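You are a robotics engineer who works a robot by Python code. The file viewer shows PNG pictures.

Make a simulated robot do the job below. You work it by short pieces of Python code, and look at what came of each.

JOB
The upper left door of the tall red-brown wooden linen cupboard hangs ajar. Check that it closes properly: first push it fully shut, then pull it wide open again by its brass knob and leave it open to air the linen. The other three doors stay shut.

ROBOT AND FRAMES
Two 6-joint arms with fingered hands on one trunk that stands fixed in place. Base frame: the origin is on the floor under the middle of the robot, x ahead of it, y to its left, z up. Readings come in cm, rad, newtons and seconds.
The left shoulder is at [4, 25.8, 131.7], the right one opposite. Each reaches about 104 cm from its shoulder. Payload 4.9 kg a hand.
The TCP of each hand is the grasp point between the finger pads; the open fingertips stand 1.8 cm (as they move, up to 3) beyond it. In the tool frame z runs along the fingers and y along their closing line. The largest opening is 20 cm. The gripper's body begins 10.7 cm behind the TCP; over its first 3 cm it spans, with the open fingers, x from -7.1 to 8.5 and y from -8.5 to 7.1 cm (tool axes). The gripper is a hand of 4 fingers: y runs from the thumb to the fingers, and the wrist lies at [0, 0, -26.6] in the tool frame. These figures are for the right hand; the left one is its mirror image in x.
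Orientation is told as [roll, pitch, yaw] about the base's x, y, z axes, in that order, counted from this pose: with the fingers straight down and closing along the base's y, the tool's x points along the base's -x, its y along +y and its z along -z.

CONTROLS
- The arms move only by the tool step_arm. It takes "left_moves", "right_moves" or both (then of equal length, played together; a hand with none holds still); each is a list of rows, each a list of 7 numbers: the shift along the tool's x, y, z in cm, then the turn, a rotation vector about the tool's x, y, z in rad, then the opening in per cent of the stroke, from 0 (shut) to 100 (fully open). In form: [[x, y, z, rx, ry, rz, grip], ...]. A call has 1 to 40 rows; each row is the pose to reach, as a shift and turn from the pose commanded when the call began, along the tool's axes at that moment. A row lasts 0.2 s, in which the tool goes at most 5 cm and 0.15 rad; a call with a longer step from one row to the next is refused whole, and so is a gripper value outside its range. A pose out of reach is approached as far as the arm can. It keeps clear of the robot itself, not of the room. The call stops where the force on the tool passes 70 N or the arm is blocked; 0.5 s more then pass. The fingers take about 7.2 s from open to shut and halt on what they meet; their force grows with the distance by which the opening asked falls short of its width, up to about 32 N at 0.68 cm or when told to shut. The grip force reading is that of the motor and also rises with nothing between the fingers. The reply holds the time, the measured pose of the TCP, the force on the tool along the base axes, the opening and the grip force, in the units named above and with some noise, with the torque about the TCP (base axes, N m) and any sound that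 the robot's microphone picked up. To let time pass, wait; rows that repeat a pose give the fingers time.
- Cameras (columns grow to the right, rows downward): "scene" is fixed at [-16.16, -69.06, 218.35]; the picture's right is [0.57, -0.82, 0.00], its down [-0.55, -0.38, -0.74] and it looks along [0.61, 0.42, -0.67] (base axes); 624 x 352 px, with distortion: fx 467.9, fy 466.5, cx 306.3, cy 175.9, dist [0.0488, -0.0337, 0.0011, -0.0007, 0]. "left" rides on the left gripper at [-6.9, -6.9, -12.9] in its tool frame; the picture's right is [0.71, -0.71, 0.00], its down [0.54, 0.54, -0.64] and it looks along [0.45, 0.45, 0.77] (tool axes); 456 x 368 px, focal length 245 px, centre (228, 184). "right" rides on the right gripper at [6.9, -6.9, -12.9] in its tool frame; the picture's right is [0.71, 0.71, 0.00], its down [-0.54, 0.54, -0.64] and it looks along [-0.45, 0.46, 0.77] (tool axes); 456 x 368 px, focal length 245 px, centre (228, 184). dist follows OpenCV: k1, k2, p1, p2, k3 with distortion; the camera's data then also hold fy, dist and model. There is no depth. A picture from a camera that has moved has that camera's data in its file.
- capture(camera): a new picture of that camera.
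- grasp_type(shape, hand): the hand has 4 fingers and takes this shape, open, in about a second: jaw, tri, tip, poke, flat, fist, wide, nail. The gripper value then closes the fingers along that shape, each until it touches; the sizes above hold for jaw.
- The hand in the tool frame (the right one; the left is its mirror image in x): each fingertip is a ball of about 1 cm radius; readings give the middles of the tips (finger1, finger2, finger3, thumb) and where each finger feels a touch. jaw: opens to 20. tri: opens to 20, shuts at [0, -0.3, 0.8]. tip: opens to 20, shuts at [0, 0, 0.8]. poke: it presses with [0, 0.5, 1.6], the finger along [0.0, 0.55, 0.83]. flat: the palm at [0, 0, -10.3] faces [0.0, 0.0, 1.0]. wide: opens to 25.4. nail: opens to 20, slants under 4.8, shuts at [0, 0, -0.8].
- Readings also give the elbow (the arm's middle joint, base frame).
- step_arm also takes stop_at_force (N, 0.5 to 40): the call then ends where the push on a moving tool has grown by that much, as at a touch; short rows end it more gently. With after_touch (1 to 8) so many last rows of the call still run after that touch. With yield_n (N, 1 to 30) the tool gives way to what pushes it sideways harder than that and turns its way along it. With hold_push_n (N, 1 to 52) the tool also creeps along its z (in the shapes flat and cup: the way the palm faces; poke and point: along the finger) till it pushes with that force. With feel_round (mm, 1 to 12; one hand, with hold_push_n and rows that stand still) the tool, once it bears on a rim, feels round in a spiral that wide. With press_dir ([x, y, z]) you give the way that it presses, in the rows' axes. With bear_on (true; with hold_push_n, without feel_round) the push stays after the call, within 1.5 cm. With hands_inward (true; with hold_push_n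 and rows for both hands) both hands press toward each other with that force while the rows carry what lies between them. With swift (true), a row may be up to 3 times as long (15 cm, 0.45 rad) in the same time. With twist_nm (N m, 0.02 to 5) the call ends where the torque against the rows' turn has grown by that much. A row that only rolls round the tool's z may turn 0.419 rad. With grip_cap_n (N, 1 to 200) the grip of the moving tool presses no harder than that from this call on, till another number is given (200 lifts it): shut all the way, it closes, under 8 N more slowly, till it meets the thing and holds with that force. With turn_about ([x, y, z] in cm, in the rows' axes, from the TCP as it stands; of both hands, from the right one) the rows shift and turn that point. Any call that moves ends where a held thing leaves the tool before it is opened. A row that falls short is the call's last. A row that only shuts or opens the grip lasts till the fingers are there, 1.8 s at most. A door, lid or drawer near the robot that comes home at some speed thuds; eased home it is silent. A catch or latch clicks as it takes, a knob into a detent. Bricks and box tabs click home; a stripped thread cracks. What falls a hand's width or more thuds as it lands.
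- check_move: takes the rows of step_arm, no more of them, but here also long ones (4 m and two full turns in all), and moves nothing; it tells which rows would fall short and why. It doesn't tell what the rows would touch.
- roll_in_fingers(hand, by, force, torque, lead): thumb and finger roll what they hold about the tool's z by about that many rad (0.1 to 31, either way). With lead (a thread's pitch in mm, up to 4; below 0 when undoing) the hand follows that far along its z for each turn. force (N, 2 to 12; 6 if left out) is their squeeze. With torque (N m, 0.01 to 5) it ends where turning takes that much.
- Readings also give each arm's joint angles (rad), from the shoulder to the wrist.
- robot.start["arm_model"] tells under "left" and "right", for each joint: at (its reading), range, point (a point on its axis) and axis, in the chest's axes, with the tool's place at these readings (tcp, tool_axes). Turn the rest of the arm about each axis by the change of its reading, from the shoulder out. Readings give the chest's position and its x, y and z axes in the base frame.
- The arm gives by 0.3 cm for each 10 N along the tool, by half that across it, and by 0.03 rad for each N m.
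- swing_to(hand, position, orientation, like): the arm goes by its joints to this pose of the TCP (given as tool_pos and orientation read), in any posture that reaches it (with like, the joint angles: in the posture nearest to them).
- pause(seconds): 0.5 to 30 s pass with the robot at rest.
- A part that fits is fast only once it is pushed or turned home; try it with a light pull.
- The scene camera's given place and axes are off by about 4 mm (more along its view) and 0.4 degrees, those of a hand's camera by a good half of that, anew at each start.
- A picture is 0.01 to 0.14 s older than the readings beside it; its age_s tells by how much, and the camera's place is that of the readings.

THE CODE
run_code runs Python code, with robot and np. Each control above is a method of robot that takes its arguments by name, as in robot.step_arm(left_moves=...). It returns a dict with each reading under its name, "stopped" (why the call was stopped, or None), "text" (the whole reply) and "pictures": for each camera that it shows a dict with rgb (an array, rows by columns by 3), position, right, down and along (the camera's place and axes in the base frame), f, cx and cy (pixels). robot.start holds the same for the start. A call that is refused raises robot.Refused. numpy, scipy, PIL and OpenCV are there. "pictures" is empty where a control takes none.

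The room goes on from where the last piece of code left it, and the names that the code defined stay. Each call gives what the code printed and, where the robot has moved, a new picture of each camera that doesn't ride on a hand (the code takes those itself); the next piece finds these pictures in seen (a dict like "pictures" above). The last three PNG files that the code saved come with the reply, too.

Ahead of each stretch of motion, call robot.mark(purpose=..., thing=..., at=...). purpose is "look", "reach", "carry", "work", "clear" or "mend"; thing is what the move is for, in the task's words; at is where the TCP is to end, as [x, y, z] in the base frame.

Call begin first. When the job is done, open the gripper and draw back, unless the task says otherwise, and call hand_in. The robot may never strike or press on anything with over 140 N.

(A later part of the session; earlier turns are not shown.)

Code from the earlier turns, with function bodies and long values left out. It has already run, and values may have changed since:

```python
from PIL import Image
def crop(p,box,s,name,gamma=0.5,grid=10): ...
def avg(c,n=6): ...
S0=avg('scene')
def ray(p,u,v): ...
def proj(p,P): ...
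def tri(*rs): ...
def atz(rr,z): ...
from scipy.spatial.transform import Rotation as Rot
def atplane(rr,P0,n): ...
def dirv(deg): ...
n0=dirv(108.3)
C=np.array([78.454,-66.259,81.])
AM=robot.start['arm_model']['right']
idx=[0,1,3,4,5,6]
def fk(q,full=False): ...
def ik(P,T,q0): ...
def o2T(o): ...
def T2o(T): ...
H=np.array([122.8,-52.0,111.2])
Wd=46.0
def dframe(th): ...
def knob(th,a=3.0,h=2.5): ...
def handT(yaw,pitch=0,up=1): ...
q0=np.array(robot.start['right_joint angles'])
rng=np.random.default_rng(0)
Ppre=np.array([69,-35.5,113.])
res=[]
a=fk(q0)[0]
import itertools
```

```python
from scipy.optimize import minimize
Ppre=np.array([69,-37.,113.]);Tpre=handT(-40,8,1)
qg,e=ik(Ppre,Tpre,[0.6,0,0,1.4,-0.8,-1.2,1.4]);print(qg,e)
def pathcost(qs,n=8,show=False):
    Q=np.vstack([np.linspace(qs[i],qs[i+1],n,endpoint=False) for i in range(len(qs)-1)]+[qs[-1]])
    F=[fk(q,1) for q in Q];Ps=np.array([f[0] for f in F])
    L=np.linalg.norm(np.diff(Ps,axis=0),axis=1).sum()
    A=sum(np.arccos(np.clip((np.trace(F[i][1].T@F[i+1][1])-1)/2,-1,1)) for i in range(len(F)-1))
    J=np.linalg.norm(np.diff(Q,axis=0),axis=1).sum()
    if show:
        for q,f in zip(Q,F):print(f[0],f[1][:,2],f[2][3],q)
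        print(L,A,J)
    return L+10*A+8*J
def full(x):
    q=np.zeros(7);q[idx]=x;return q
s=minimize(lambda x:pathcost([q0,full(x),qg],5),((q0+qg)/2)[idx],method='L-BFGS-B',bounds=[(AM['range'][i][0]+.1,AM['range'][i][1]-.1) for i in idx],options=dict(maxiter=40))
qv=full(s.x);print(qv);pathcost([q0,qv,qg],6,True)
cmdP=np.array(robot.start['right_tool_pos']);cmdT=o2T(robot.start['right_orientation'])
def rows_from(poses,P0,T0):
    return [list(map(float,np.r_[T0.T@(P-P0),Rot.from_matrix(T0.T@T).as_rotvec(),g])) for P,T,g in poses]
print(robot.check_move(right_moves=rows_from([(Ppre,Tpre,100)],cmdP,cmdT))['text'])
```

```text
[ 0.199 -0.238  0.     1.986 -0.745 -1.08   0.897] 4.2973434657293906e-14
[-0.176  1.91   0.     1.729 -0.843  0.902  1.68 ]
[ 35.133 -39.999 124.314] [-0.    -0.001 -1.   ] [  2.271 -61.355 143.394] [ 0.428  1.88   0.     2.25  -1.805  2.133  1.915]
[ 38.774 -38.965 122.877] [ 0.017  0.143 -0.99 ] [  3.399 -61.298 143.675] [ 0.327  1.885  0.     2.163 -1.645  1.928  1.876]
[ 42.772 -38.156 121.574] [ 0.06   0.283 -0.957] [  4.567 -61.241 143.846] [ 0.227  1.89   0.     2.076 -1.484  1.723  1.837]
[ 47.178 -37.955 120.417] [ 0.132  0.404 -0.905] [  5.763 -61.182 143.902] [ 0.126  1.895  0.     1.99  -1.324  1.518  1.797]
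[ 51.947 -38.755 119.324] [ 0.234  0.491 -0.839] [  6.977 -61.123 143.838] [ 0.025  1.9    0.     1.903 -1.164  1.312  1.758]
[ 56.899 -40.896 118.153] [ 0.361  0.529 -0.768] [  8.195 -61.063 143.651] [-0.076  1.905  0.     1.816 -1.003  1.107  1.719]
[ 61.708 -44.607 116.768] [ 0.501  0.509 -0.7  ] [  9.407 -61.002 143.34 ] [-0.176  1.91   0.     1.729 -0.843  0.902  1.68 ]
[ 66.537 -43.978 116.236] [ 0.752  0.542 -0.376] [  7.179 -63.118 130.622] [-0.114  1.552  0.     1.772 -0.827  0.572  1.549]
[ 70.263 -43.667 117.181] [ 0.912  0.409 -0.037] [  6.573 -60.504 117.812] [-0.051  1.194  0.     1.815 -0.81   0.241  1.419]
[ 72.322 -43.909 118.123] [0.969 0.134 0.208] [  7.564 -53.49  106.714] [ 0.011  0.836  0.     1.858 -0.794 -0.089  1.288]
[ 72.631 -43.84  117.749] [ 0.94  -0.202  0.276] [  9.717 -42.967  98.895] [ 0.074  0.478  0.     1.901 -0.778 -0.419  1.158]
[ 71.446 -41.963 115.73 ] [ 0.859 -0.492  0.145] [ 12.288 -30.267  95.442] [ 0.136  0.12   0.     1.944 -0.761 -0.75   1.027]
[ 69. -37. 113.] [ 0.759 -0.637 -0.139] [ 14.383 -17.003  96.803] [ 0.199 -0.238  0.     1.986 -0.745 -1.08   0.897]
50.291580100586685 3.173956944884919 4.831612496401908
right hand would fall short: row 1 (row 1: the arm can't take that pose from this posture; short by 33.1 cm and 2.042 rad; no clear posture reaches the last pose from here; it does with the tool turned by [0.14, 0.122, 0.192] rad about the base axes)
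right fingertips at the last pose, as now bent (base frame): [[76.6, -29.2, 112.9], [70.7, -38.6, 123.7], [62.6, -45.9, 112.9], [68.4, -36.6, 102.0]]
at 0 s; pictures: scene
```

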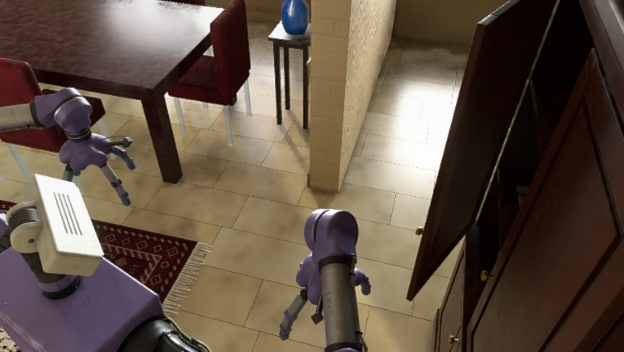

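```python
def chk(P,T,g=100):
    r=robot.check_move(right_moves=rows_from([(P,T,g)],cmdP,cmdT)); return r['text'].split('\n')[0]
q=qg
for th,yaw in [(25,-55),(25,-45),(0,-65),(40,-48),(40,-35),(60,-38),(60,-25),(70,-30),(70,-22),(74,-25)]:
    T=handT(yaw,8,1);P=knob(th)-0.8*T[:,2];q,e=ik(P,T,q); print(th,yaw,q,round(e,2),chk(P,T)[75:])
for P,yaw in [((69,-37,113),-30),((69,-37,113),-20),((72,-37,113),-35),((66,-35,116),-15)]:
    T=handT(yaw,8,1);P=np.array(P,float);q,e=ik(P,T,qg); print(P,yaw,q,round(e,2),chk(P,T)[75:])
```

```text
25 -55 [ 0.576 -0.074  0.     1.401 -0.876 -1.292  1.384] 0.0 m this posture; short by 42.4 cm and 2.164 rad; another posture of the arm reaches the last pose)
25 -45 [ 0.481 -0.012  0.     1.553 -0.714 -1.139  1.183] 0.0 m this posture; short by 43.0 cm and 2.077 rad; another posture of the arm reaches the last pose)
0 -65 [ 0.738  0.222  0.     1.109 -0.722 -1.303  1.538] 0.0 m this posture; short by 50.1 cm and 2.391 rad; another posture of the arm reaches the last pose)
40 -48 [ 0.61  -0.244  0.     1.317 -1.035 -1.196  1.368] 0.0 shoulder); short by 34.6 cm and 1.571 rad; another posture of the arm reaches the last pose)
40 -35 [ 0.492 -0.179  0.     1.52  -0.8   -0.979  1.045] 0.0 shoulder); short by 32.6 cm and 1.379 rad; another posture of the arm reaches the last pose)
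60 -38 [ 0.834 -0.332  0.     0.908 -1.171 -1.085  1.506] 0.0 he shoulder); short by 41.5 cm and 1.484 rad; no clear posture reaches the last pose from here; it does with the tool turned by [0.157, 0.209, 0.0] rad about the base axes)
60 -25 [ 0.687 -0.287  0.     1.176 -0.949 -0.817  1.096] 0.0 he shoulder); short by 38.8 cm and 1.292 rad; no clear posture reaches the last pose from here; it does with the tool turned by [0.105, 0.244, 0.0] rad about the base axes)
70 -30 [ 1.045 -0.315  0.     0.542 -1.247 -0.945  1.634] 0.0 shoulder); short by 48.9 cm and 1.466 rad; another posture of the arm reaches the last pose)
70 -22 [ 0.903 -0.29   0.     0.802 -1.107 -0.759  1.316] 0.0 shoulder); short by 47.4 cm and 1.379 rad; another posture of the arm reaches the last pose)
74 -25 [ 1.188 -0.295  0.     0.289 -1.34  -0.835  1.75 ] 0.0 shoulder); short by 51.8 cm and 1.466 rad; another posture of the arm reaches the last pose)
[ 69. -37. 113.] -30 [ 0.142 -0.094  0.     2.077 -0.441 -1.05   0.76 ] 0.0 m this posture; short by 33.7 cm and 1.955 rad; another posture of the arm reaches the last pose)
[ 69. -37. 113.] -20 [ 0.095  0.116  0.     2.133 -0.134 -1.037  0.716] 0.0 m this posture; short by 33.8 cm and 1.868 rad; another posture of the arm reaches the last pose)
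[ 72. -37. 113.] -35 [ 0.241 -0.151  0.     1.942 -0.603 -1.06   0.856] 0.0 m this posture; short by 36.0 cm and 1.99 rad; another posture of the arm reaches the last pose)
[ 66. -35. 116.] -15 [ 0.056  0.168  0.     2.269  0.031 -1.122  0.67 ] 0.0 m this posture; short by 30.4 cm and 1.815 rad; another posture of the arm reaches the last pose)
at 0 s; pictures: scene
```

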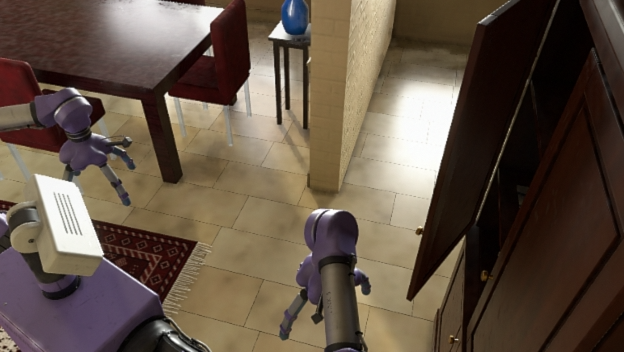

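```python
for q1,q4 in [(0.2,1.95),(0.5,1.5),(0.7,1.15),(0.85,0.9),(1.0,0.7),(1.2,0.35)]:
    lo,hi=-0.40,-0.1
    for k in range(5):
        m=(lo+hi)/2
        P,T=fk([q1,m,0,q4,-1.0,-0.9,1.2])
        if 'another posture' in chk(P,T): hi=m
        else: lo=m
    print(q1,q4,lo,hi)
for pit in (8,15,22):
  print('pitch',pit)
  q=qg
  for th,yaw in [(30,-40),(40,-30),(50,-22),(60,-20),(65,-20),(70,-22),(74,-25),(76,-24)]:
    T=handT(yaw,pit,1);P=knob(th)-0.8*T[:,2];q,e=ik(P,T,q); print(th,yaw,'rel',round(71.7+th+yaw),q,round(e,2))
```

```text
0.2 1.95 -0.165625 -0.15625
0.5 1.5 -0.23125 -0.221875
0.7 1.15 -0.2875 -0.27812499999999996
0.85 0.9 -0.325 -0.31562500000000004
1.0 0.7 -0.353125 -0.34375
1.2 0.35 -0.390625 -0.38125000000000003
pitch 8
30 -40 rel 62 [ 0.462 -0.06   0.     1.582 -0.708 -1.066  1.096] 0.0
40 -30 rel 82 [ 0.459 -0.139  0.     1.578 -0.666 -0.921  0.922] 0.0
50 -22 rel 100 [ 0.515 -0.198  0.     1.481 -0.638 -0.802  0.805] 0.0
60 -20 rel 112 [ 0.651 -0.258  0.     1.245 -0.8   -0.743  0.924] 0.0
65 -20 rel 117 [ 0.75  -0.275  0.     1.073 -0.921 -0.729  1.059] 0.0
70 -22 rel 120 [ 0.903 -0.29   0.     0.802 -1.107 -0.759  1.316] 0.0
74 -25 rel 121 [ 1.188 -0.295  0.     0.289 -1.34  -0.835  1.75 ] 0.0
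76 -24 rel 124 [ 1.255 -0.289  0.     0.17  -1.39  -0.797  1.817] 0.86
pitch 15
30 -40 rel 62 [ 0.511 -0.05   0.     1.596 -0.514 -1.224  1.031] 0.0
40 -30 rel 82 [ 0.509 -0.132  0.     1.591 -0.477 -1.096  0.859] 0.0
50 -22 rel 100 [ 0.565 -0.194  0.     1.491 -0.453 -0.985  0.743] 0.0
60 -20 rel 112 [ 0.697 -0.255  0.     1.255 -0.589 -0.907  0.826] 0.0
65 -20 rel 117 [ 0.794 -0.273  0.     1.082 -0.688 -0.874  0.932] 0.0
70 -22 rel 120 [ 0.944 -0.288  0.     0.815 -0.85  -0.865  1.151] 0.0
74 -25 rel 121 [ 1.204 -0.293  0.     0.343 -1.067 -0.87   1.521] 0.0
76 -24 rel 124 [ 1.299 -0.286  0.     0.17  -1.136 -0.813  1.613] 0.74
pitch 22
30 -40 rel 62 [ 0.57  -0.033  0.     1.591 -0.337 -1.393  1.012] 0.0
40 -30 rel 82 [ 0.571 -0.118  0.     1.582 -0.312 -1.28   0.846] 0.0
50 -22 rel 100 [ 0.627 -0.183  0.     1.479 -0.3   -1.171  0.734] 0.0
60 -20 rel 112 [ 0.758 -0.245  0.     1.239 -0.42  -1.077  0.793] 0.0
65 -20 rel 117 [ 0.855 -0.263  0.     1.063 -0.503 -1.029  0.877] 0.0
70 -22 rel 120 [ 1.005 -0.279  0.     0.788 -0.643 -0.987  1.063] 0.0
74 -25 rel 121 [ 1.341 -0.282  0.     0.17  -0.89  -0.896  1.462] 0.01
76 -24 rel 124 [ 1.342 -0.279  0.     0.17  -0.888 -0.855  1.432] 1.01
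at 0 s; pictures: scene
```

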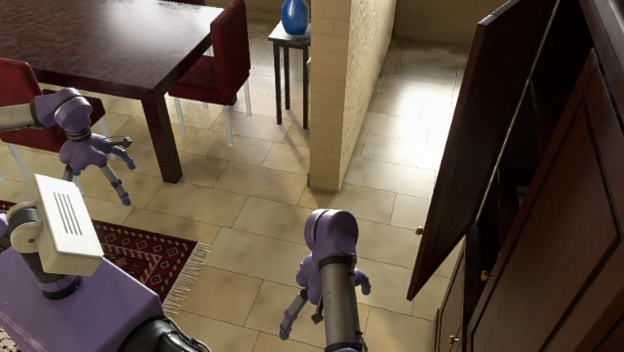

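```python
robot.mark(purpose='reach',thing='upper left door of the linen cupboard',at=[68,-35,115])
r=robot.grasp_type(shape='tip',hand='right');print(r['text'])
def snap(name='r.png',s=2):
    p=avg('right',4);im=Image.fromarray((255*(p['rgb']/255)**0.7).astype(np.uint8));im.resize((im.width*s,im.height*s),Image.LANCZOS).save(name);return p
_=snap()
```

```text
t: 0.9
left_tool_pos: [33.0, 36.32, 124.3]
left_orientation: [0.0, 0.0, 0.0]
left_wrist_force: [-0.5, -0.6, 0.5]
left_wrist_torque: [0.0, -0.01, -0.01]
left_gripper_width: 19.98
left_gripper_force: 0.1
left_shape: jaw
left_fingertips: [[-10.96, 0.01, 0.79], [-0.01, 10.97, 0.86], [11.05, -0.03, 0.84], [-0.04, -10.94, 0.78]]
left_joint angles: [0.419, 2.073, 0.0, 2.339, -1.534, 1.89, -1.522]
left_elbow: [-0.24, 58.47, 149.7]
right_tool_pos: [35.18, -39.92, 124.29]
right_orientation: [0.0, 0.0, -0.43]
right_wrist_force: [0.8, 0.2, -1.0]
right_wrist_torque: [0.03, 0.01, 0.0]
right_gripper_width: 19.97
right_gripper_force: 0.1
right_shape: tip
right_fingertips: [[14.25, -0.02, -1.08], [-0.06, 10.89, 0.84], [-14.27, -0.12, -1.09], [0.0, -11.01, 0.77]]
right_joint angles: [0.428, 1.88, 0.0, 2.25, -1.805, 2.133, 1.915]
right_elbow: [2.43, -61.36, 143.32]
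chest position: [-0.06, -0.07, 131.71]
chest axes: [[1.0, 0.0, 0.0], [0.0, 1.0, 0.0], [0.0, 0.0, 1.0]]
at 1 s; pictures: scene, r.png
```

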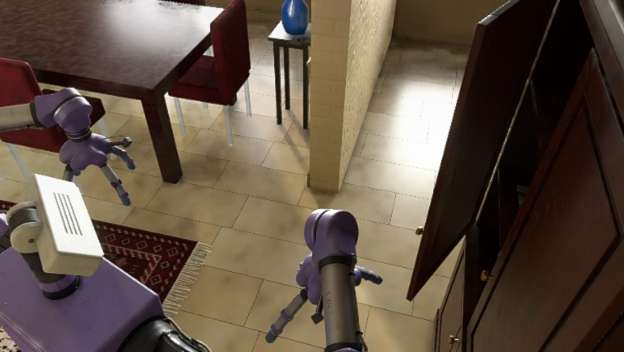

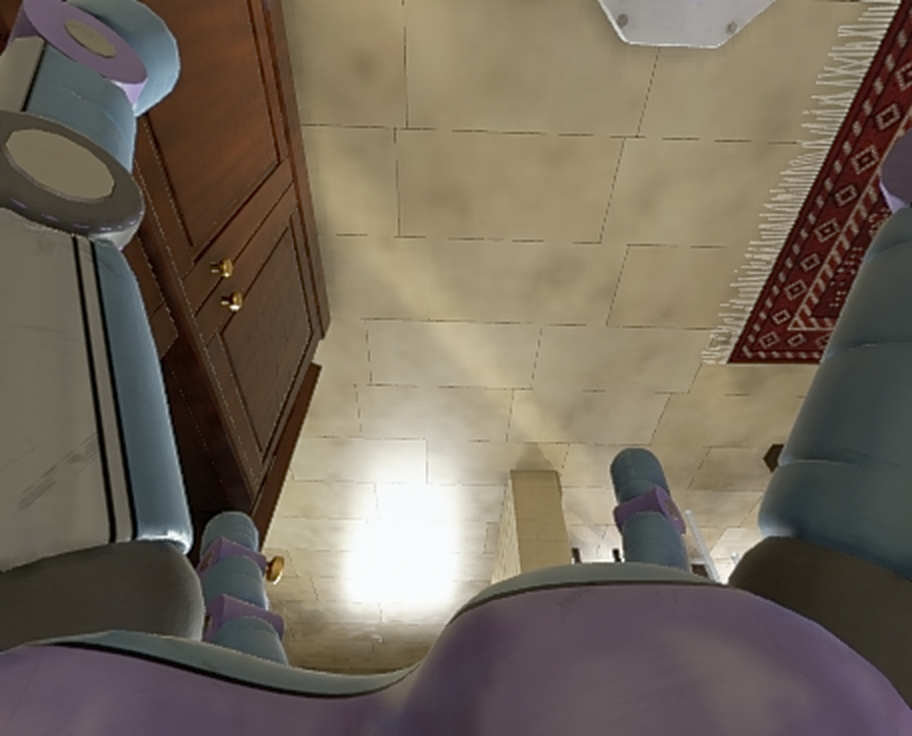

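```python
R1=avg('right');crop(R1,(120,265,155,300),24,'a.png',grid=5)
print(tri(ray(S0,418.6,230),ray(R1,137.6,284.8)))
Ppre=np.array([70,-34.,114.]);Tpre=handT(-24,12,1)
qg,e=ik(Ppre,Tpre,[0.6,0,0,1.4,-0.8,-1.2,1.4]);print(qg,e,-0.11-0.24*qg[0],chk(Ppre,Tpre)[75:])
HP=np.array([[14.25,0,-1.1],[-14.25,0,-1.1],[0,5,.8],[0,-5,.8],[6.9,-6.9,-12.9]])
def clear(P,T):
    X=P+HP@T.T
    d1=np.linalg.norm(X[:,:2]-[77,-47],axis=1).min()
    # side fingers as segments to the palm
    for k in (0,1):
        for s in (.33,.66): d1=min(d1,np.linalg.norm((P+T@(HP[k]*s+(1-s)*np.array([0,0,-10.3])))[:2]-[77,-47]))
    return min(d1,((X-C)@n0).min()-3)
def cost2(x):
    qs=[q0,full(x),qg]
    Q=np.vstack([np.linspace(qs[i],qs[i+1],6,endpoint=False) for i in range(2)])
    return pathcost(qs,5)+sum(max(0,11-clear(*fk(q)))**2 for q in Q)
s=minimize(cost2,qv[idx],method='L-BFGS-B',bounds=[(AM['range'][i][0]+.1,AM['range'][i][1]-.1) for i in idx],options=dict(maxiter=40))
qv=full(s.x);print(qv);pathcost([q0,qv,qg],6,True)
print([round(clear(*fk(q)),1) for q in np.vstack([np.linspace(q0,qv,6),np.linspace(qv,qg,10)])])
```

```text
(array([ 80.757, -43.921, 110.676]), [0.1, 0.1])
[ 0.188 -0.12   0.     2.102 -0.248 -1.143  0.62 ] 3.44312902757801e-14 -0.15508483198763473 m this posture; short by 33.9 cm and 1.833 rad; another posture of the arm reaches the last pose)
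[-0.494  1.466  0.     1.74  -0.196  0.822  1.372]
[ 35.133 -39.999 124.314] [-0.    -0.001 -1.   ] [  2.271 -61.355 143.394] [ 0.428  1.88   0.     2.25  -1.805  2.133  1.915]
[ 37.191 -35.16  120.826] [-0.087  0.297 -0.951] [  4.752 -62.053 141.136] [ 0.274  1.811  0.     2.165 -1.537  1.915  1.825]
[ 39.751 -30.881 118.579] [-0.118  0.58  -0.806] [  6.491 -62.579 138.408] [ 0.121  1.742  0.     2.08  -1.269  1.696  1.734]
[ 43.467 -28.36  116.934] [-0.056  0.8   -0.597] [  7.404 -62.93  135.398] [-0.033  1.673  0.     1.995 -1.001  1.478  1.644]
[ 48.317 -28.651 114.561] [ 0.113  0.916 -0.386] [  7.454 -63.105 132.31 ] [-0.187  1.604  0.     1.91  -0.733  1.259  1.553]
[ 53.268 -32.324 109.977] [ 0.356  0.902 -0.244] [  6.647 -63.101 129.347] [-0.34   1.535  0.     1.825 -0.464  1.041  1.463]
[ 56.369 -39.234 102.268] [ 0.608  0.762 -0.222] [  5.039 -62.92  126.708] [-0.494  1.466  0.     1.74  -0.196  0.822  1.372]
[ 60.912 -39.758 102.138] [ 0.806  0.58  -0.119] [  2.051 -60.613 117.984] [-0.38   1.202  0.     1.8   -0.205  0.495  1.247]
[ 65.169 -39.916 103.419] [ 0.936  0.352 -0.019] [  1.347 -55.889 109.533] [-0.267  0.937  0.     1.86  -0.214  0.167  1.121]
[ 68.498 -39.702 105.684] [0.994 0.105 0.039] [  2.797 -49.078 102.368] [-0.153  0.673  0.     1.921 -0.222 -0.161  0.996]
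[ 70.498 -38.877 108.42 ] [ 0.992 -0.126  0.028] [  5.931 -40.651  97.36 ] [-0.039  0.409  0.     1.981 -0.231 -0.488  0.871]
[ 71.007 -37.082 111.237] [ 0.951 -0.304 -0.058] [ 10.011 -31.193  95.12 ] [ 0.074  0.145  0.     2.042 -0.239 -0.816  0.745]
[ 70. -34. 114.] [ 0.894 -0.398 -0.208] [ 14.144 -21.362  95.916] [ 0.188 -0.12   0.     2.102 -0.248 -1.143  0.62 ]
64.64100660335238 3.4816737375991806 5.171818659575028
[np.float64(25.8), np.float64(27.2), np.float64(26.7), np.float64(23.1), np.float64(15.8), np.float64(12.5), np.float64(12.5), np.float64(10.9), np.float64(10.2), np.float64(10.3), np.float64(10.5), np.float64(10.1), np.float64(9.8), np.float64(10.3), np.float64(11.4), np.float64(13.4)]
at 1 s; pictures: scene, a.png
```

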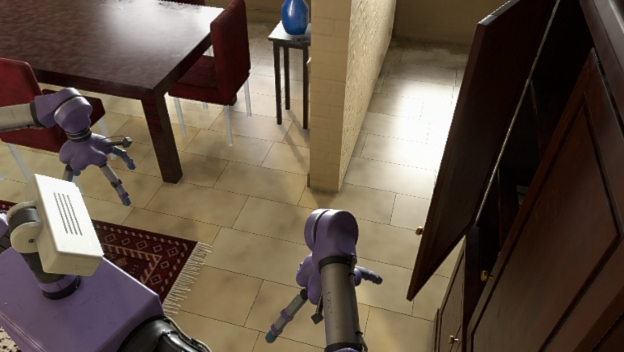

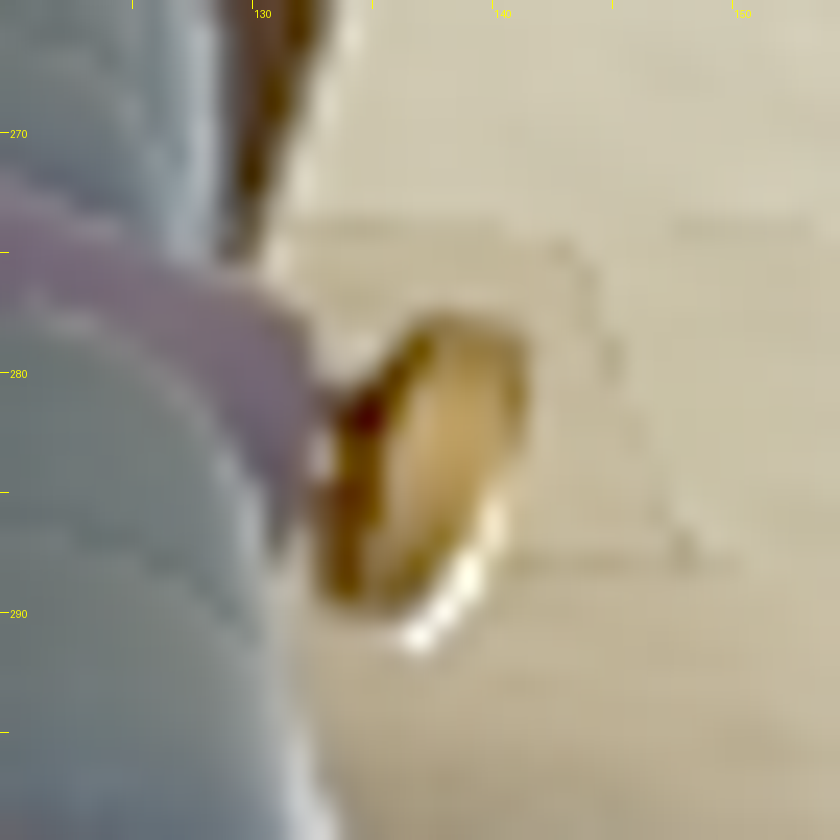

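```python
Pc=np.array([78,-38,111.]);Tc=handT(-45,8,1)
def ang(A,B): return np.arccos(np.clip((np.trace(A.T@B)-1)/2,-1,1))
Pa,Ta=fk(q0)
def cost3(x):
    qa,qb=full(x[:6]),full(x[6:])
    P1,T1=fk(qa);P2,T2=fk(qb)
    c=np.linalg.norm(P1-Pa)+10*ang(Ta,T1)+8*np.linalg.norm(qa-q0)+pathcost([qa,qb],6)+np.linalg.norm(P2-Pc)+10*ang(T2,Tc)+8*np.linalg.norm(qb-[.43,-.15,0,1.65,-.8,-1.1,1.1])
    c+=sum(max(0,12-clear(*fk(q)))**2 for q in np.linspace(qa,qb,8))
    c+=2000*max(0,-0.11-0.24*qb[0]+0.08-qb[1])**2
    return c
b=[(AM['range'][i][0]+.1,AM['range'][i][1]-.1) for i in idx];b1=list(b);b1[1]=(1.8,2.3)
x0=np.r_[[-0.176,1.91,1.9,-0.843,0.902,1.68],qg[idx]]
s=minimize(cost3,x0,method='L-BFGS-B',bounds=b1+b,options=dict(maxiter=60))
qa,qb=full(s.x[:6]),full(s.x[6:]);pathcost([qa,qb],8,True)
print([round(float(clear(*fk(q))),1) for q in np.linspace(qa,qb,10)])
def lerp(P0,T0,P1,T1,s):
    return P0+(P1-P0)*s, T0@Rot.from_rotvec(s*Rot.from_matrix(T0.T@T1).as_rotvec()).as_matrix()
P1,T1=fk(qa);q=q0
for s_ in np.linspace(0,1,9):
    P,T=lerp(Pa,Ta,P1,T1,s_);q,e=ik(P,T,q);print(P,q,round(e,2),fk(q0+(qa-q0)*s_)[0])
```

```text
[ 62.666 -32.742 115.176] [ 0.71   0.505 -0.49 ] [  8.959 -62.144 139.342] [-0.207  1.801  0.     2.077 -1.154  0.277  1.654]
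[ 62.757 -32.714 115.146] [ 0.715  0.506 -0.483] [  8.984 -62.159 139.256] [-0.212  1.799  0.     2.077 -1.145  0.263  1.649]
[ 62.847 -32.693 115.116] [ 0.72   0.507 -0.475] [  9.007 -62.174 139.17 ] [-0.217  1.797  0.     2.078 -1.136  0.248  1.643]
[ 62.937 -32.678 115.086] [ 0.724  0.507 -0.467] [  9.03  -62.188 139.083] [-0.222  1.795  0.     2.078 -1.127  0.234  1.638]
[ 63.027 -32.669 115.055] [ 0.729  0.507 -0.46 ] [  9.052 -62.203 138.996] [-0.227  1.794  0.     2.078 -1.118  0.219  1.632]
[ 63.116 -32.666 115.023] [ 0.734  0.507 -0.452] [  9.074 -62.217 138.91 ] [-0.232  1.792  0.     2.079 -1.109  0.205  1.626]
[ 63.204 -32.67  114.991] [ 0.738  0.507 -0.445] [  9.094 -62.231 138.823] [-0.237  1.79   0.     2.079 -1.1    0.191  1.621]
[ 63.292 -32.679 114.958] [ 0.743  0.506 -0.437] [  9.114 -62.245 138.736] [-0.242  1.788  0.     2.079 -1.09   0.176  1.615]
[ 63.38  -32.694 114.924] [ 0.748  0.506 -0.43 ] [  9.133 -62.259 138.649] [-0.247  1.787  0.     2.08  -1.081  0.162  1.61 ]
0.7662836491428878 0.0 0.14928322062751703
[12.2, 12.2, 12.2, 12.1, 12.1, 12.0, 12.0, 11.9, 11.9, 11.8]
[ 35.133 -39.999 124.314] [ 0.428  1.88   0.     2.25  -1.805  2.133  1.915] 0.0 [ 35.133 -39.999 124.314]
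[ 38.575 -39.091 123.172] [ 0.516  1.571  0.     2.258 -2.131  2.327  1.83 ] 0.07 [ 39.105 -38.748 122.172]
[ 42.016 -38.184 122.03 ] [ 0.465  1.571  0.     2.253 -2.048  2.081  1.908] 0.7 [ 42.947 -37.106 120.239]
[ 45.458 -37.277 120.887] [ 0.402  1.571  0.     2.243 -1.989  1.844  1.958] 1.31 [ 46.641 -35.315 118.62 ]
[ 48.9   -36.37  119.745] [ 0.327  1.571  0.     2.227 -1.941  1.605  1.989] 1.82 [ 50.191 -33.638 117.367]
[ 52.341 -35.463 118.603] [ 0.239  1.571  0.     2.203 -1.892  1.354  2.   ] 2.09 [ 53.604 -32.337 116.475]
[ 55.783 -34.556 117.461] [ 0.138  1.571  0.     2.171 -1.829  1.085  1.988] 1.96 [ 56.862 -31.644 115.883]
[ 59.225 -33.649 116.318] [ 0.025  1.571  0.     2.13  -1.729  0.796  1.935] 1.2 [ 59.914 -31.741 115.489]
[ 62.666 -32.742 115.176] [ 0.032  1.341  0.     2.077 -1.784  0.769  1.754] 0.0 [ 62.666 -32.742 115.176]
at 1 s; pictures: none, as the robot has not moved
```

```python
def cost3(x):
    qa,qb=full(x[:6]),full(x[6:])
    P2,T2=fk(qb)
    c=pathcost([q0,qa,qb],5)+np.linalg.norm(P2-Pc)+10*ang(T2,Tc)+8*np.linalg.norm(qb-[.43,-.15,0,1.65,-.8,-1.1,1.1])
    c+=sum(max(0,11-clear(*fk(q)))**2 for q in np.linspace(qa,qb,8))
    c+=2000*max(0,-0.11-0.24*qb[0]+0.08-qb[1])**2
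    return c
b1=list(b);b1[1]=(1.84,2.3);b1[4]=(0.45,2.2);b2=list(b);b2[1]=(-0.2,0.4);b2[4]=(-1.5,-0.5)
x0=np.r_[[-0.2,1.85,2.08,-1.0,0.5,1.65],qg[idx]]
s=minimize(cost3,x0,method='L-BFGS-B',bounds=b1+b2,options=dict(maxiter=60))
qa,qb=full(s.x[:6]),full(s.x[6:]);pathcost([q0,qa,qb],6,True)
print([round(float(clear(*fk(q))),1) for q in np.linspace(qa,qb,10)])
print(chk(*fk(qb)))
def ease(n): 
    t=np.arange(1,n+1)/n; return 0.5*t+0.5*(t*t*(3-2*t))
poses=[(*fk(q0+(qa-q0)*s_),28) for s_ in ease(18)]
print(robot.check_move(right_moves=rows_from(poses,cmdP,cmdT))['text'])
```

```text
[ 35.133 -39.999 124.314] [-0.    -0.001 -1.   ] [  2.271 -61.355 143.394] [ 0.428  1.88   0.     2.25  -1.805  2.133  1.915]
[ 40.033 -38.632 121.956] [ 0.095  0.095 -0.991] [  3.488 -61.43  143.282] [ 0.331  1.873  0.     2.214 -1.699  1.853  1.855]
[ 44.821 -36.882 119.913] [ 0.196  0.206 -0.959] [  4.667 -61.503 143.046] [ 0.234  1.867  0.     2.178 -1.593  1.572  1.795]
[ 49.487 -35.202 118.327] [ 0.303  0.316 -0.899] [  5.795 -61.575 142.692] [ 0.137  1.86   0.     2.142 -1.487  1.292  1.735]
[ 54.022 -34.058 117.222] [ 0.418  0.407 -0.812] [  6.861 -61.645 142.228] [ 0.04   1.853  0.     2.106 -1.381  1.011  1.675]
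[ 58.368 -33.862 116.503] [ 0.54   0.463 -0.703] [  7.853 -61.714 141.663] [-0.057  1.847  0.     2.07  -1.274  0.73   1.615]
[ 62.385 -34.916 116.001] [ 0.663  0.472 -0.581] [  8.763 -61.781 141.007] [-0.154  1.84   0.     2.034 -1.168  0.45   1.555]
[ 63.733 -33.097 116.385] [ 0.755  0.549 -0.359] [  7.413 -63.109 132.253] [-0.161  1.6    0.     2.05  -1.133  0.292  1.466]
[ 64.776 -32.505 117.215] [ 0.837  0.531 -0.13 ] [  5.935 -62.3   123.457] [-0.167  1.36   0.     2.067 -1.097  0.133  1.378]
[ 65.393 -33.161 117.866] [0.903 0.424 0.071] [  4.417 -59.398 115.122] [-0.174  1.12   0.     2.083 -1.061 -0.025  1.29 ]
[ 65.465 -34.808 117.771] [0.945 0.245 0.216] [  2.953 -54.572 107.724] [-0.181  0.88   0.     2.099 -1.025 -0.183  1.202]
[ 64.896 -36.955 116.521] [0.959 0.019 0.281] [  1.644 -48.096 101.684] [-0.188  0.64   0.     2.115 -0.99  -0.342  1.114]
[ 63.632 -38.963 113.954] [ 0.941 -0.217  0.258] [  0.584 -40.343  97.344] [-0.194  0.4    0.     2.131 -0.954 -0.5    1.025]
42.265591530453236 2.6828137401814227 3.757855295247698
[11.5, 11.5, 11.2, 10.7, 10.5, 10.9, 12.1, 12.5, 12.5, 13.2]
right hand would fall short: row 1 (row 1: the arm can't take that pose from this posture; short by 29.2 cm and 1.92 rad; another posture of the arm reaches the last pose)
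every row is in reach
right fingertips at the last pose, as now bent (base frame): [[51.7, -34.0, 106.5], [59.9, -25.1, 119.9], [71.6, -37.0, 126.8], [65.9, -44.3, 111.2]]
at 1 s; pictures: scene
```

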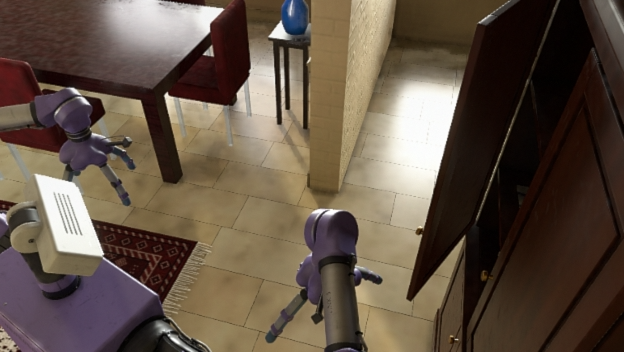

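```python
def show(r):
    print('stopped',r['stopped'],'t',r['t'])
    print('\n'.join(l for l in r['text'].split('\n') if not l.startswith(('left_','chest','t:'))))
Pb=np.array([65,-36.,113]);Tb=handT(-16,-3,1)@Rot.from_rotvec([0,0,-0.08]).as_matrix()
qb2,e=ik(Pb,Tb,qb);cl=[round(float(clear(*fk(q))),1) for q in np.linspace(qa,qb2,10)]
L2=pathcost([qa,qb2],8,True);print(cl,chk(Pb,Tb))
if not(min(cl)>9.5 and 'another posture' in chk(Pb,Tb)):
    qb2=qb;Pb,Tb=fk(qb)
robot.mark(purpose='reach',thing='upper left door of the linen cupboard',at=[float(v) for v in Pb])
r=robot.step_arm(right_moves=rows_from(poses,cmdP,cmdT));show(r)
cmdP,cmdT=poses[-1][:2]
if r['stopped'] is None and np.abs(np.array(r['right_joint angles'])-qa).max()<0.35:
    r=robot.swing_to(hand='right',position=[float(v) for v in Pb],orientation=[float(v) for v in T2o(Tb)],like=[float(v) for v in qb2]);show(r)
    cmdP,cmdT=Pb,Tb
R2=snap()
```

```text
[ 62.385 -34.916 116.001] [ 0.663  0.472 -0.581] [  8.763 -61.781 141.007] [-0.154  1.84   0.     2.034 -1.168  0.45   1.555]
[ 63.471 -32.553 117.366] [ 0.741  0.562 -0.368] [  7.58  -63.056 133.469] [-0.148  1.632  0.     2.055 -1.07   0.307  1.453]
[ 64.454 -31.56  119.165] [ 0.813  0.564 -0.147] [  6.478 -62.722 125.82 ] [-0.141  1.424  0.     2.076 -0.971  0.164  1.351]
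[ 65.238 -31.866 120.716] [0.873 0.485 0.048] [  5.505 -60.793 118.392] [-0.135  1.215  0.     2.096 -0.872  0.022  1.249]
[ 65.755 -33.127 121.446] [0.92  0.344 0.19 ] [  4.697 -57.353 111.508] [-0.129  1.007  0.     2.117 -0.774 -0.121  1.148]
[ 65.972 -34.791 120.993] [0.95  0.167 0.262] [  4.082 -52.551 105.468] [-0.122  0.799  0.     2.138 -0.675 -0.264  1.046]
[ 65.893 -36.214 119.267] [ 0.966 -0.014  0.257] [  3.672 -46.593 100.537] [-0.116  0.591  0.     2.158 -0.577 -0.407  0.944]
[ 65.552 -36.777 116.458] [ 0.969 -0.17   0.182] [  3.471 -39.738  96.93 ] [-0.11   0.382  0.     2.179 -0.478 -0.549  0.842]
[ 65. -36. 113.] [ 0.96  -0.275  0.052] [  3.47  -32.281  94.808] [-0.103  0.174  0.     2.2   -0.379 -0.692  0.74 ]
18.973331917023376 1.8261879815185973 2.3227348400667926
[11.5, 11.8, 11.2, 10.4, 10.1, 10.8, 12.5, 12.9, 13.5, 15.2] right hand would fall short: row 1 (row 1: the arm can't take that pose from this posture; short by 30.8 cm and 1.937 rad; another posture of the arm reaches the last pose)
stopped None t 5.0
right_tool_pos: [62.45, -35.14, 116.0]
right_orientation: [0.598, -0.788, -0.148]
right_wrist_force: [1.0, -0.2, 0.6]
right_wrist_torque: [0.04, 0.01, 0.0]
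right_gripper_width: 5.65
right_gripper_force: 0.0
right_shape: tip
right_fingertips: [[14.59, -0.01, -1.32], [-0.03, 3.81, 0.79], [-14.59, -0.13, -1.34], [0.04, -3.66, 0.81]]
right_joint angles: [-0.152, 1.84, 0.0, 2.03, -1.162, 0.457, 1.548]
right_elbow: [8.63, -62.09, 140.72]
right joints allow a turn about the tool's z of: [1.396, -4.538]
Traceback (most recent call last):
  File "code15", line 14, in <module>
    r=robot.swing_to(hand='right',position=[float(v) for v in Pb],orientation=[float(v) for v in T2o(Tb)],like=[float(v) for v in qb2]);show(r)
Refused: it found no way there; nothing moved
at 5 s; pictures: scene
```

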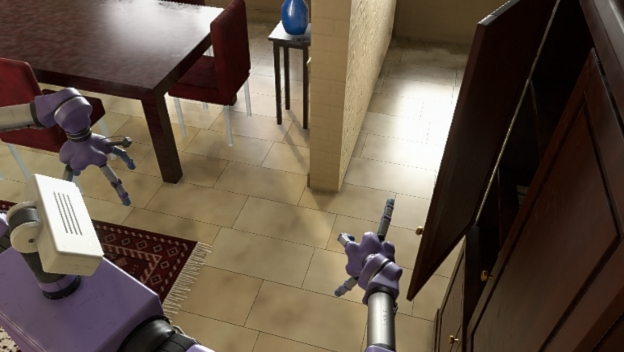

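```python
print(T2o(cmdT),T2o(Tb))
qn=np.array(r['right_joint angles'])
poses=[(*fk(qa+(qb2-qa)*s_),28) for s_ in ease(20)]
poses+= [(*lerp(Pb,Tb,Pc,Tc,s_),28) for s_ in ease(8)]
print(robot.check_move(right_moves=rows_from(poses,cmdP,cmdT))['text'])
print(chk(Pb,Tb,28));print(chk(Pc,Tc,28))
R2=snap()
```

```text
[ 0.599 -0.791 -0.147] [ 1.623 -0.08  -1.854]
every row is in reach
right fingertips at the last pose, as now bent (base frame): [[87.4, -26.9, 111.2], [78.9, -39.0, 114.7], [66.7, -47.5, 111.2], [78.2, -38.3, 107.2]]
right hand would fall short: row 1 (row 1: the arm can't take that pose from this posture; short by 3.9 cm and 1.536 rad; another posture of the arm reaches the last pose)
right hand would fall short: row 1 (row 1: joint 6 at its end (1 is at the shoulder); short by 13.8 cm and 1.676 rad; another posture of the arm reaches the last pose)
at 5 s; pictures: scene, r.png
```

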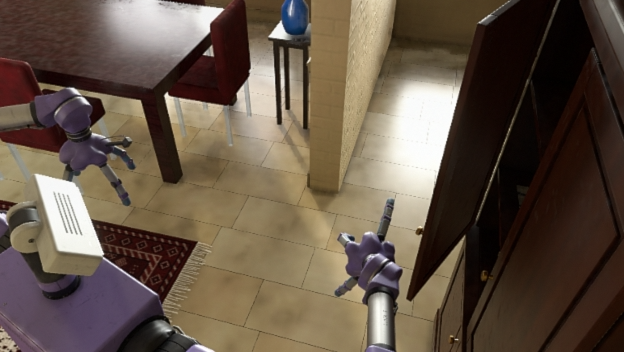

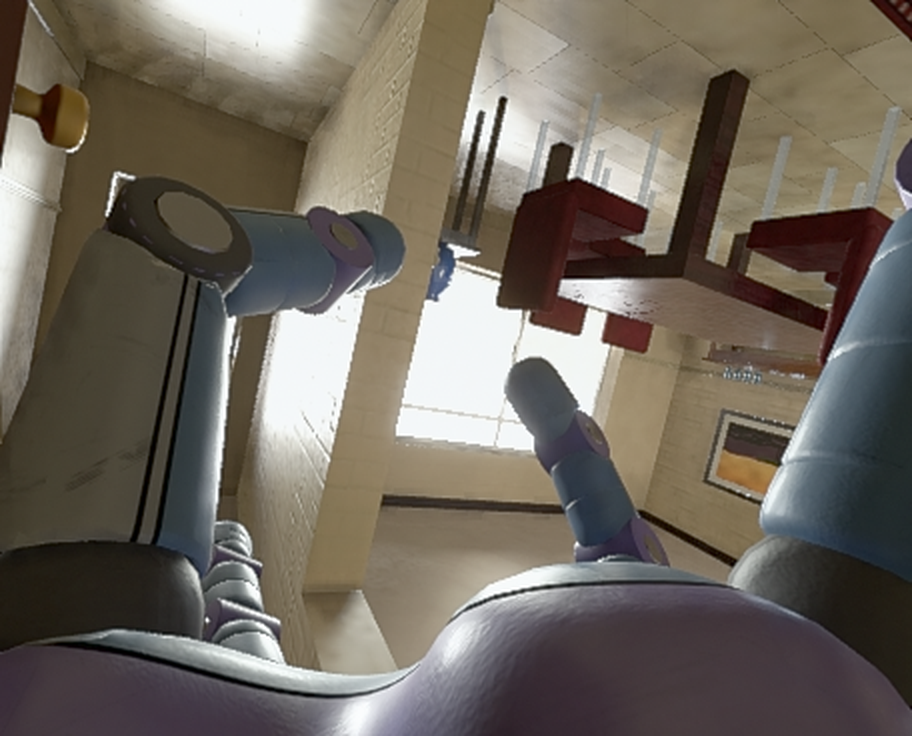

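```python
def go(poses,**kw):
    global cmdP,cmdT,r
    r=robot.step_arm(right_moves=rows_from(poses,cmdP,cmdT),**kw);show(r)
    if r['stopped'] is None: cmdP,cmdT=poses[-1][:2]
    else: cmdP,cmdT=np.array(r['right_tool_pos']),o2T(r['right_orientation'])
    print('err',np.array(r['right_tool_pos'])-poses[-1][0],ang(o2T(r['right_orientation']),poses[-1][1]))
    return r
robot.mark(purpose='reach',thing='upper left door of the linen cupboard',at=[float(v) for v in Pb])
go(poses[:20]);R3=snap()
```

```text
stopped None t 7.5
right_tool_pos: [65.25, -32.0, 120.81]
right_orientation: [1.638, -0.808, -1.109]
right_wrist_force: [-0.3, -0.4, 0.3]
right_wrist_torque: [0.03, -0.01, 0.04]
right_gripper_width: 5.65
right_gripper_force: 0.0
right_shape: tip
right_fingertips: [[14.59, -0.01, -1.32], [-0.03, 3.81, 0.79], [-14.59, -0.13, -1.34], [0.04, -3.66, 0.81]]
right_joint angles: [-0.134, 1.22, 0.0, 2.093, -0.733, 0.024, 1.112]
right_elbow: [5.27, -60.88, 118.26]
right hand out of reach, approached as far as the arm can: row 9 (row 9: the arm can't take that pose from this posture; short by 0.7 cm and 0.122 rad)
right joints allow a turn about the tool's z of: [4.014, -4.887]
err [0.25 4.   7.81] 1.0345496300285213
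at 8 s; pictures: scene, r.png
```

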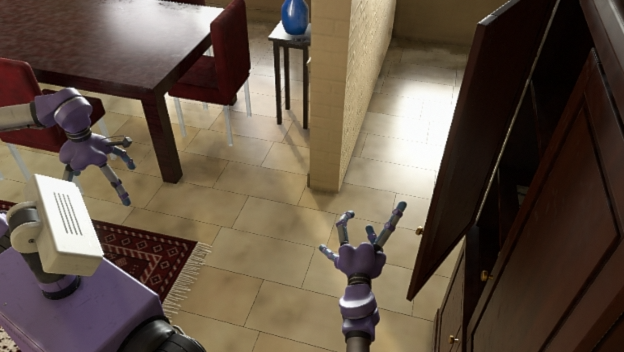

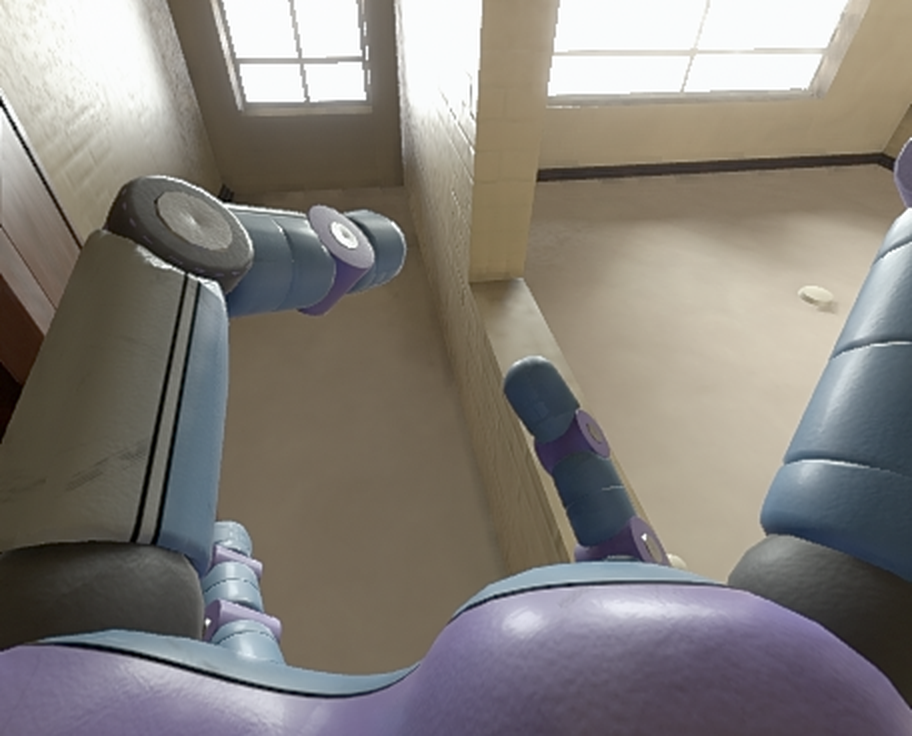

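```python
def sync():
    global cmdP,cmdT
    cmdP,cmdT=np.array(r['right_tool_pos']),o2T(r['right_orientation'])
def go(poses,**kw):
    global cmdP,cmdT,r
    r=robot.step_arm(right_moves=rows_from(poses,cmdP,cmdT),**kw);show(r)
    if r['stopped'] is None and 'out of reach' not in r['text']: cmdP,cmdT=poses[-1][:2]
    else: sync()
    print('err',np.array(r['right_tool_pos'])-poses[-1][0],ang(o2T(r['right_orientation']),poses[-1][1]))
    return r
sync();qn=np.array(r['right_joint angles']);Pn,Tn=fk(qn);print(Pn-cmdP,ang(Tn,cmdT))
Pb=np.array([70,-35.,112]);Tb=handT(-24,10,1)
qb3,e=ik(Pb,Tb,qb2);print(qb3)
def bez(s): return (1-s)**2*qn+2*s*(1-s)*(qb2*0.85+qn*0.15)+s*s*qb3
Q=[bez(s_) for s_ in np.linspace(0,1,19)[1:]]
print([round(float(clear(*fk(q))),1) for q in Q])
rows=rows_from([(*fk(q),28) for q in Q],Pn,Tn)
poses=[(cmdP+cmdT@np.array(w[:3]),cmdT@Rot.from_rotvec(w[3:6]).as_matrix(),28) for w in rows]
for q,p in zip(Q,poses):print(p[0],q)
print(robot.check_move(right_moves=rows)['text'])
```

```text
[ 0.051  0.011 -0.043] 0.0
[ 0.138 -0.07   0.     2.08  -0.29  -1.044  0.666]
[9.9, 10.0, 10.3, 11.0, 11.7, 11.6, 11.2, 10.9, 10.7, 10.6, 10.7, 10.8, 11.1, 11.4, 11.8, 11.9, 12.2, 12.6]
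[ 65.592 -32.562 121.12 ] [-0.13   1.123  0.     2.102 -0.7   -0.043  1.077]
[ 65.9   -33.283 121.296] [-0.126  1.028  0.     2.111 -0.668 -0.109  1.044]
[ 66.171 -34.104 121.317] [-0.119  0.937  0.     2.118 -0.637 -0.175  1.012]
[ 66.407 -34.972 121.173] [-0.112  0.849  0.     2.124 -0.607 -0.239  0.981]
[ 66.612 -35.835 120.868] [-0.103  0.764  0.     2.128 -0.578 -0.303  0.951]
[ 66.793 -36.647 120.412] [-0.092  0.682  0.     2.132 -0.55  -0.365  0.922]
[ 66.959 -37.368 119.823] [-0.08   0.602  0.     2.134 -0.523 -0.427  0.894]
[ 67.118 -37.968 119.123] [-0.067  0.526  0.     2.135 -0.497 -0.488  0.868]
[ 67.28  -38.421 118.341] [-0.053  0.453  0.     2.135 -0.472 -0.547  0.843]
[ 67.453 -38.71  117.503] [-0.037  0.383  0.     2.134 -0.448 -0.606  0.818]
[ 67.647 -38.824 116.64 ] [-0.02   0.316  0.     2.131 -0.425 -0.664  0.795]
[ 67.867 -38.759 115.78 ] [-0.001  0.252  0.     2.127 -0.402 -0.721  0.774]
[ 68.12  -38.516 114.95 ] [ 0.018  0.19   0.     2.122 -0.381 -0.777  0.753]
[ 68.41  -38.103 114.176] [ 0.04   0.132  0.     2.116 -0.361 -0.833  0.733]
[ 68.738 -37.529 113.48 ] [ 0.062  0.077  0.     2.109 -0.342 -0.887  0.715]
[ 69.105 -36.807 112.881] [ 0.086  0.025  0.     2.1   -0.323 -0.94   0.698]
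[ 69.51  -35.956 112.396] [ 0.112 -0.024  0.     2.091 -0.306 -0.993  0.681]
[ 69.95  -34.992 112.037] [ 0.138 -0.07   0.     2.08  -0.29  -1.044  0.666]
every row is in reach
right fingertips at the last pose, as now bent (base frame): [[74.7, -21.1, 112.2], [71.3, -35.5, 115.6], [62.9, -47.8, 112.2], [70.1, -35.0, 108.2]]
at 8 s; pictures: scene
```

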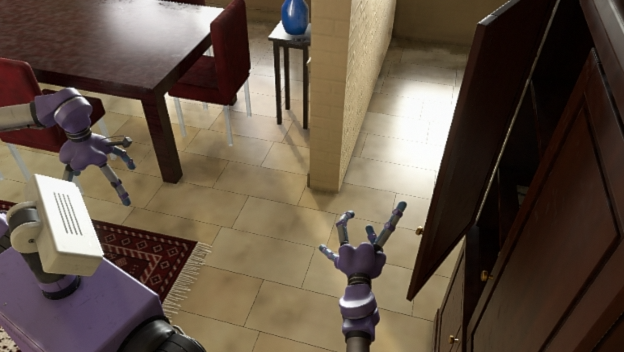

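```python
robot.mark(purpose='reach',thing='upper left door of the linen cupboard',at=[float(v) for v in Pb])
go(poses);R3=snap()
```

```text
stopped None t 11.6
right_tool_pos: [69.91, -34.96, 111.98]
right_orientation: [1.397, 0.0, -1.992]
right_wrist_force: [0.7, -0.5, 0.5]
right_wrist_torque: [0.02, -0.02, 0.01]
right_gripper_width: 5.66
right_gripper_force: 0.0
right_shape: tip
right_fingertips: [[14.59, -0.01, -1.32], [-0.03, 3.81, 0.79], [-14.59, -0.13, -1.34], [0.04, -3.66, 0.81]]
right_joint angles: [0.138, -0.075, 0.0, 2.079, -0.297, -1.042, 0.667]
right_elbow: [12.28, -22.98, 95.18]
right joints allow a turn about the tool's z of: [2.269, -3.665]
err [-0.04   0.032 -0.057] 0.00545961511316984
at 12 s; pictures: scene, r.png
```

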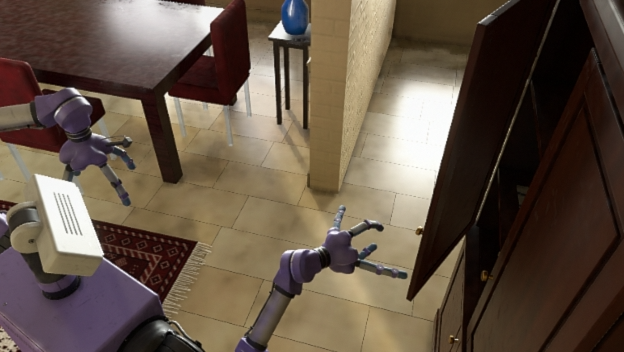

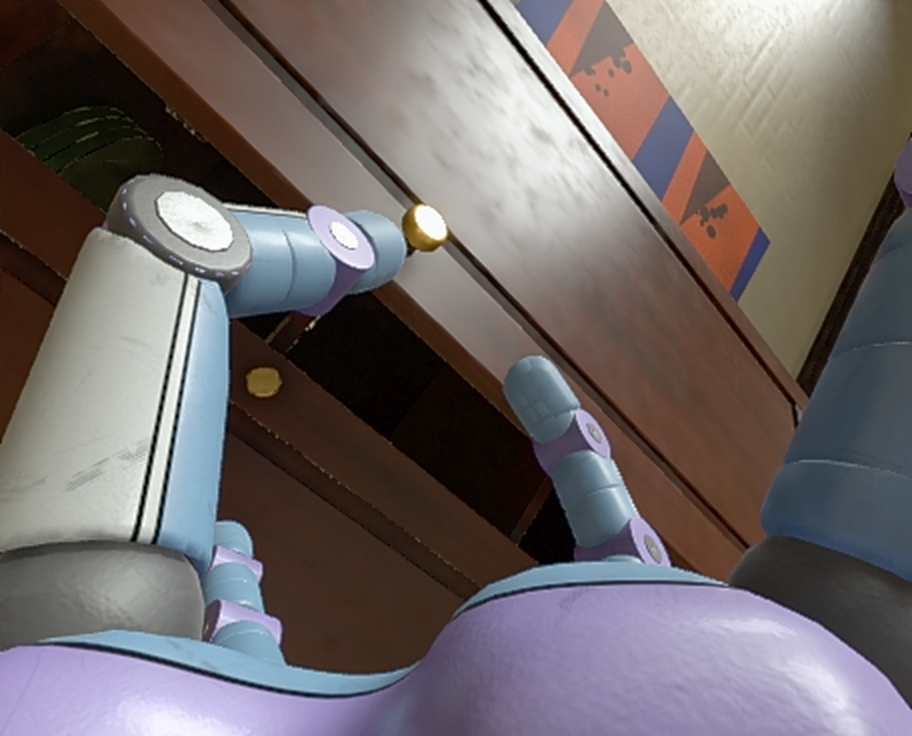

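```python
crop(R2,(0,30,60,90),14,'a.png',grid=5)
crop(R3,(110,80,250,210),7,'b.png',grid=5)
crop(R3,(220,0,420,220),5,'c.png',grid=10,gamma=0.7)
print(tri(ray(S0,418.6,230),ray(R1,137.6,284.8),ray(R3,212.5,113.5),ray(R2,33,59)))
print(tri(ray(R3,212.5,113.5),ray(R2,33,59)))
print('UR',tri(ray(S0,483.6,275.2),ray(R3,132,191)))
Tm=o2T(r['right_orientation']);Pm=np.array(r['right_tool_pos'])
print(proj(R3,Pm+np.array(r['right_fingertips'])@Tm.T))
```

```text
(array([ 81.816, -43.844, 109.905]), [0.33, 0.26, 0.18, 0.2])
(array([ 82.156, -43.972, 109.865]), [0.11, 0.11])
UR (array([ 76.66 , -65.26 , 109.889]), [0.22, 0.22])
[[521.49  -41.975]
 [262.954 193.376]
 [110.721 272.215]
 [186.227 129.445]]
at 12 s; pictures: a.png, b.png, c.png
```

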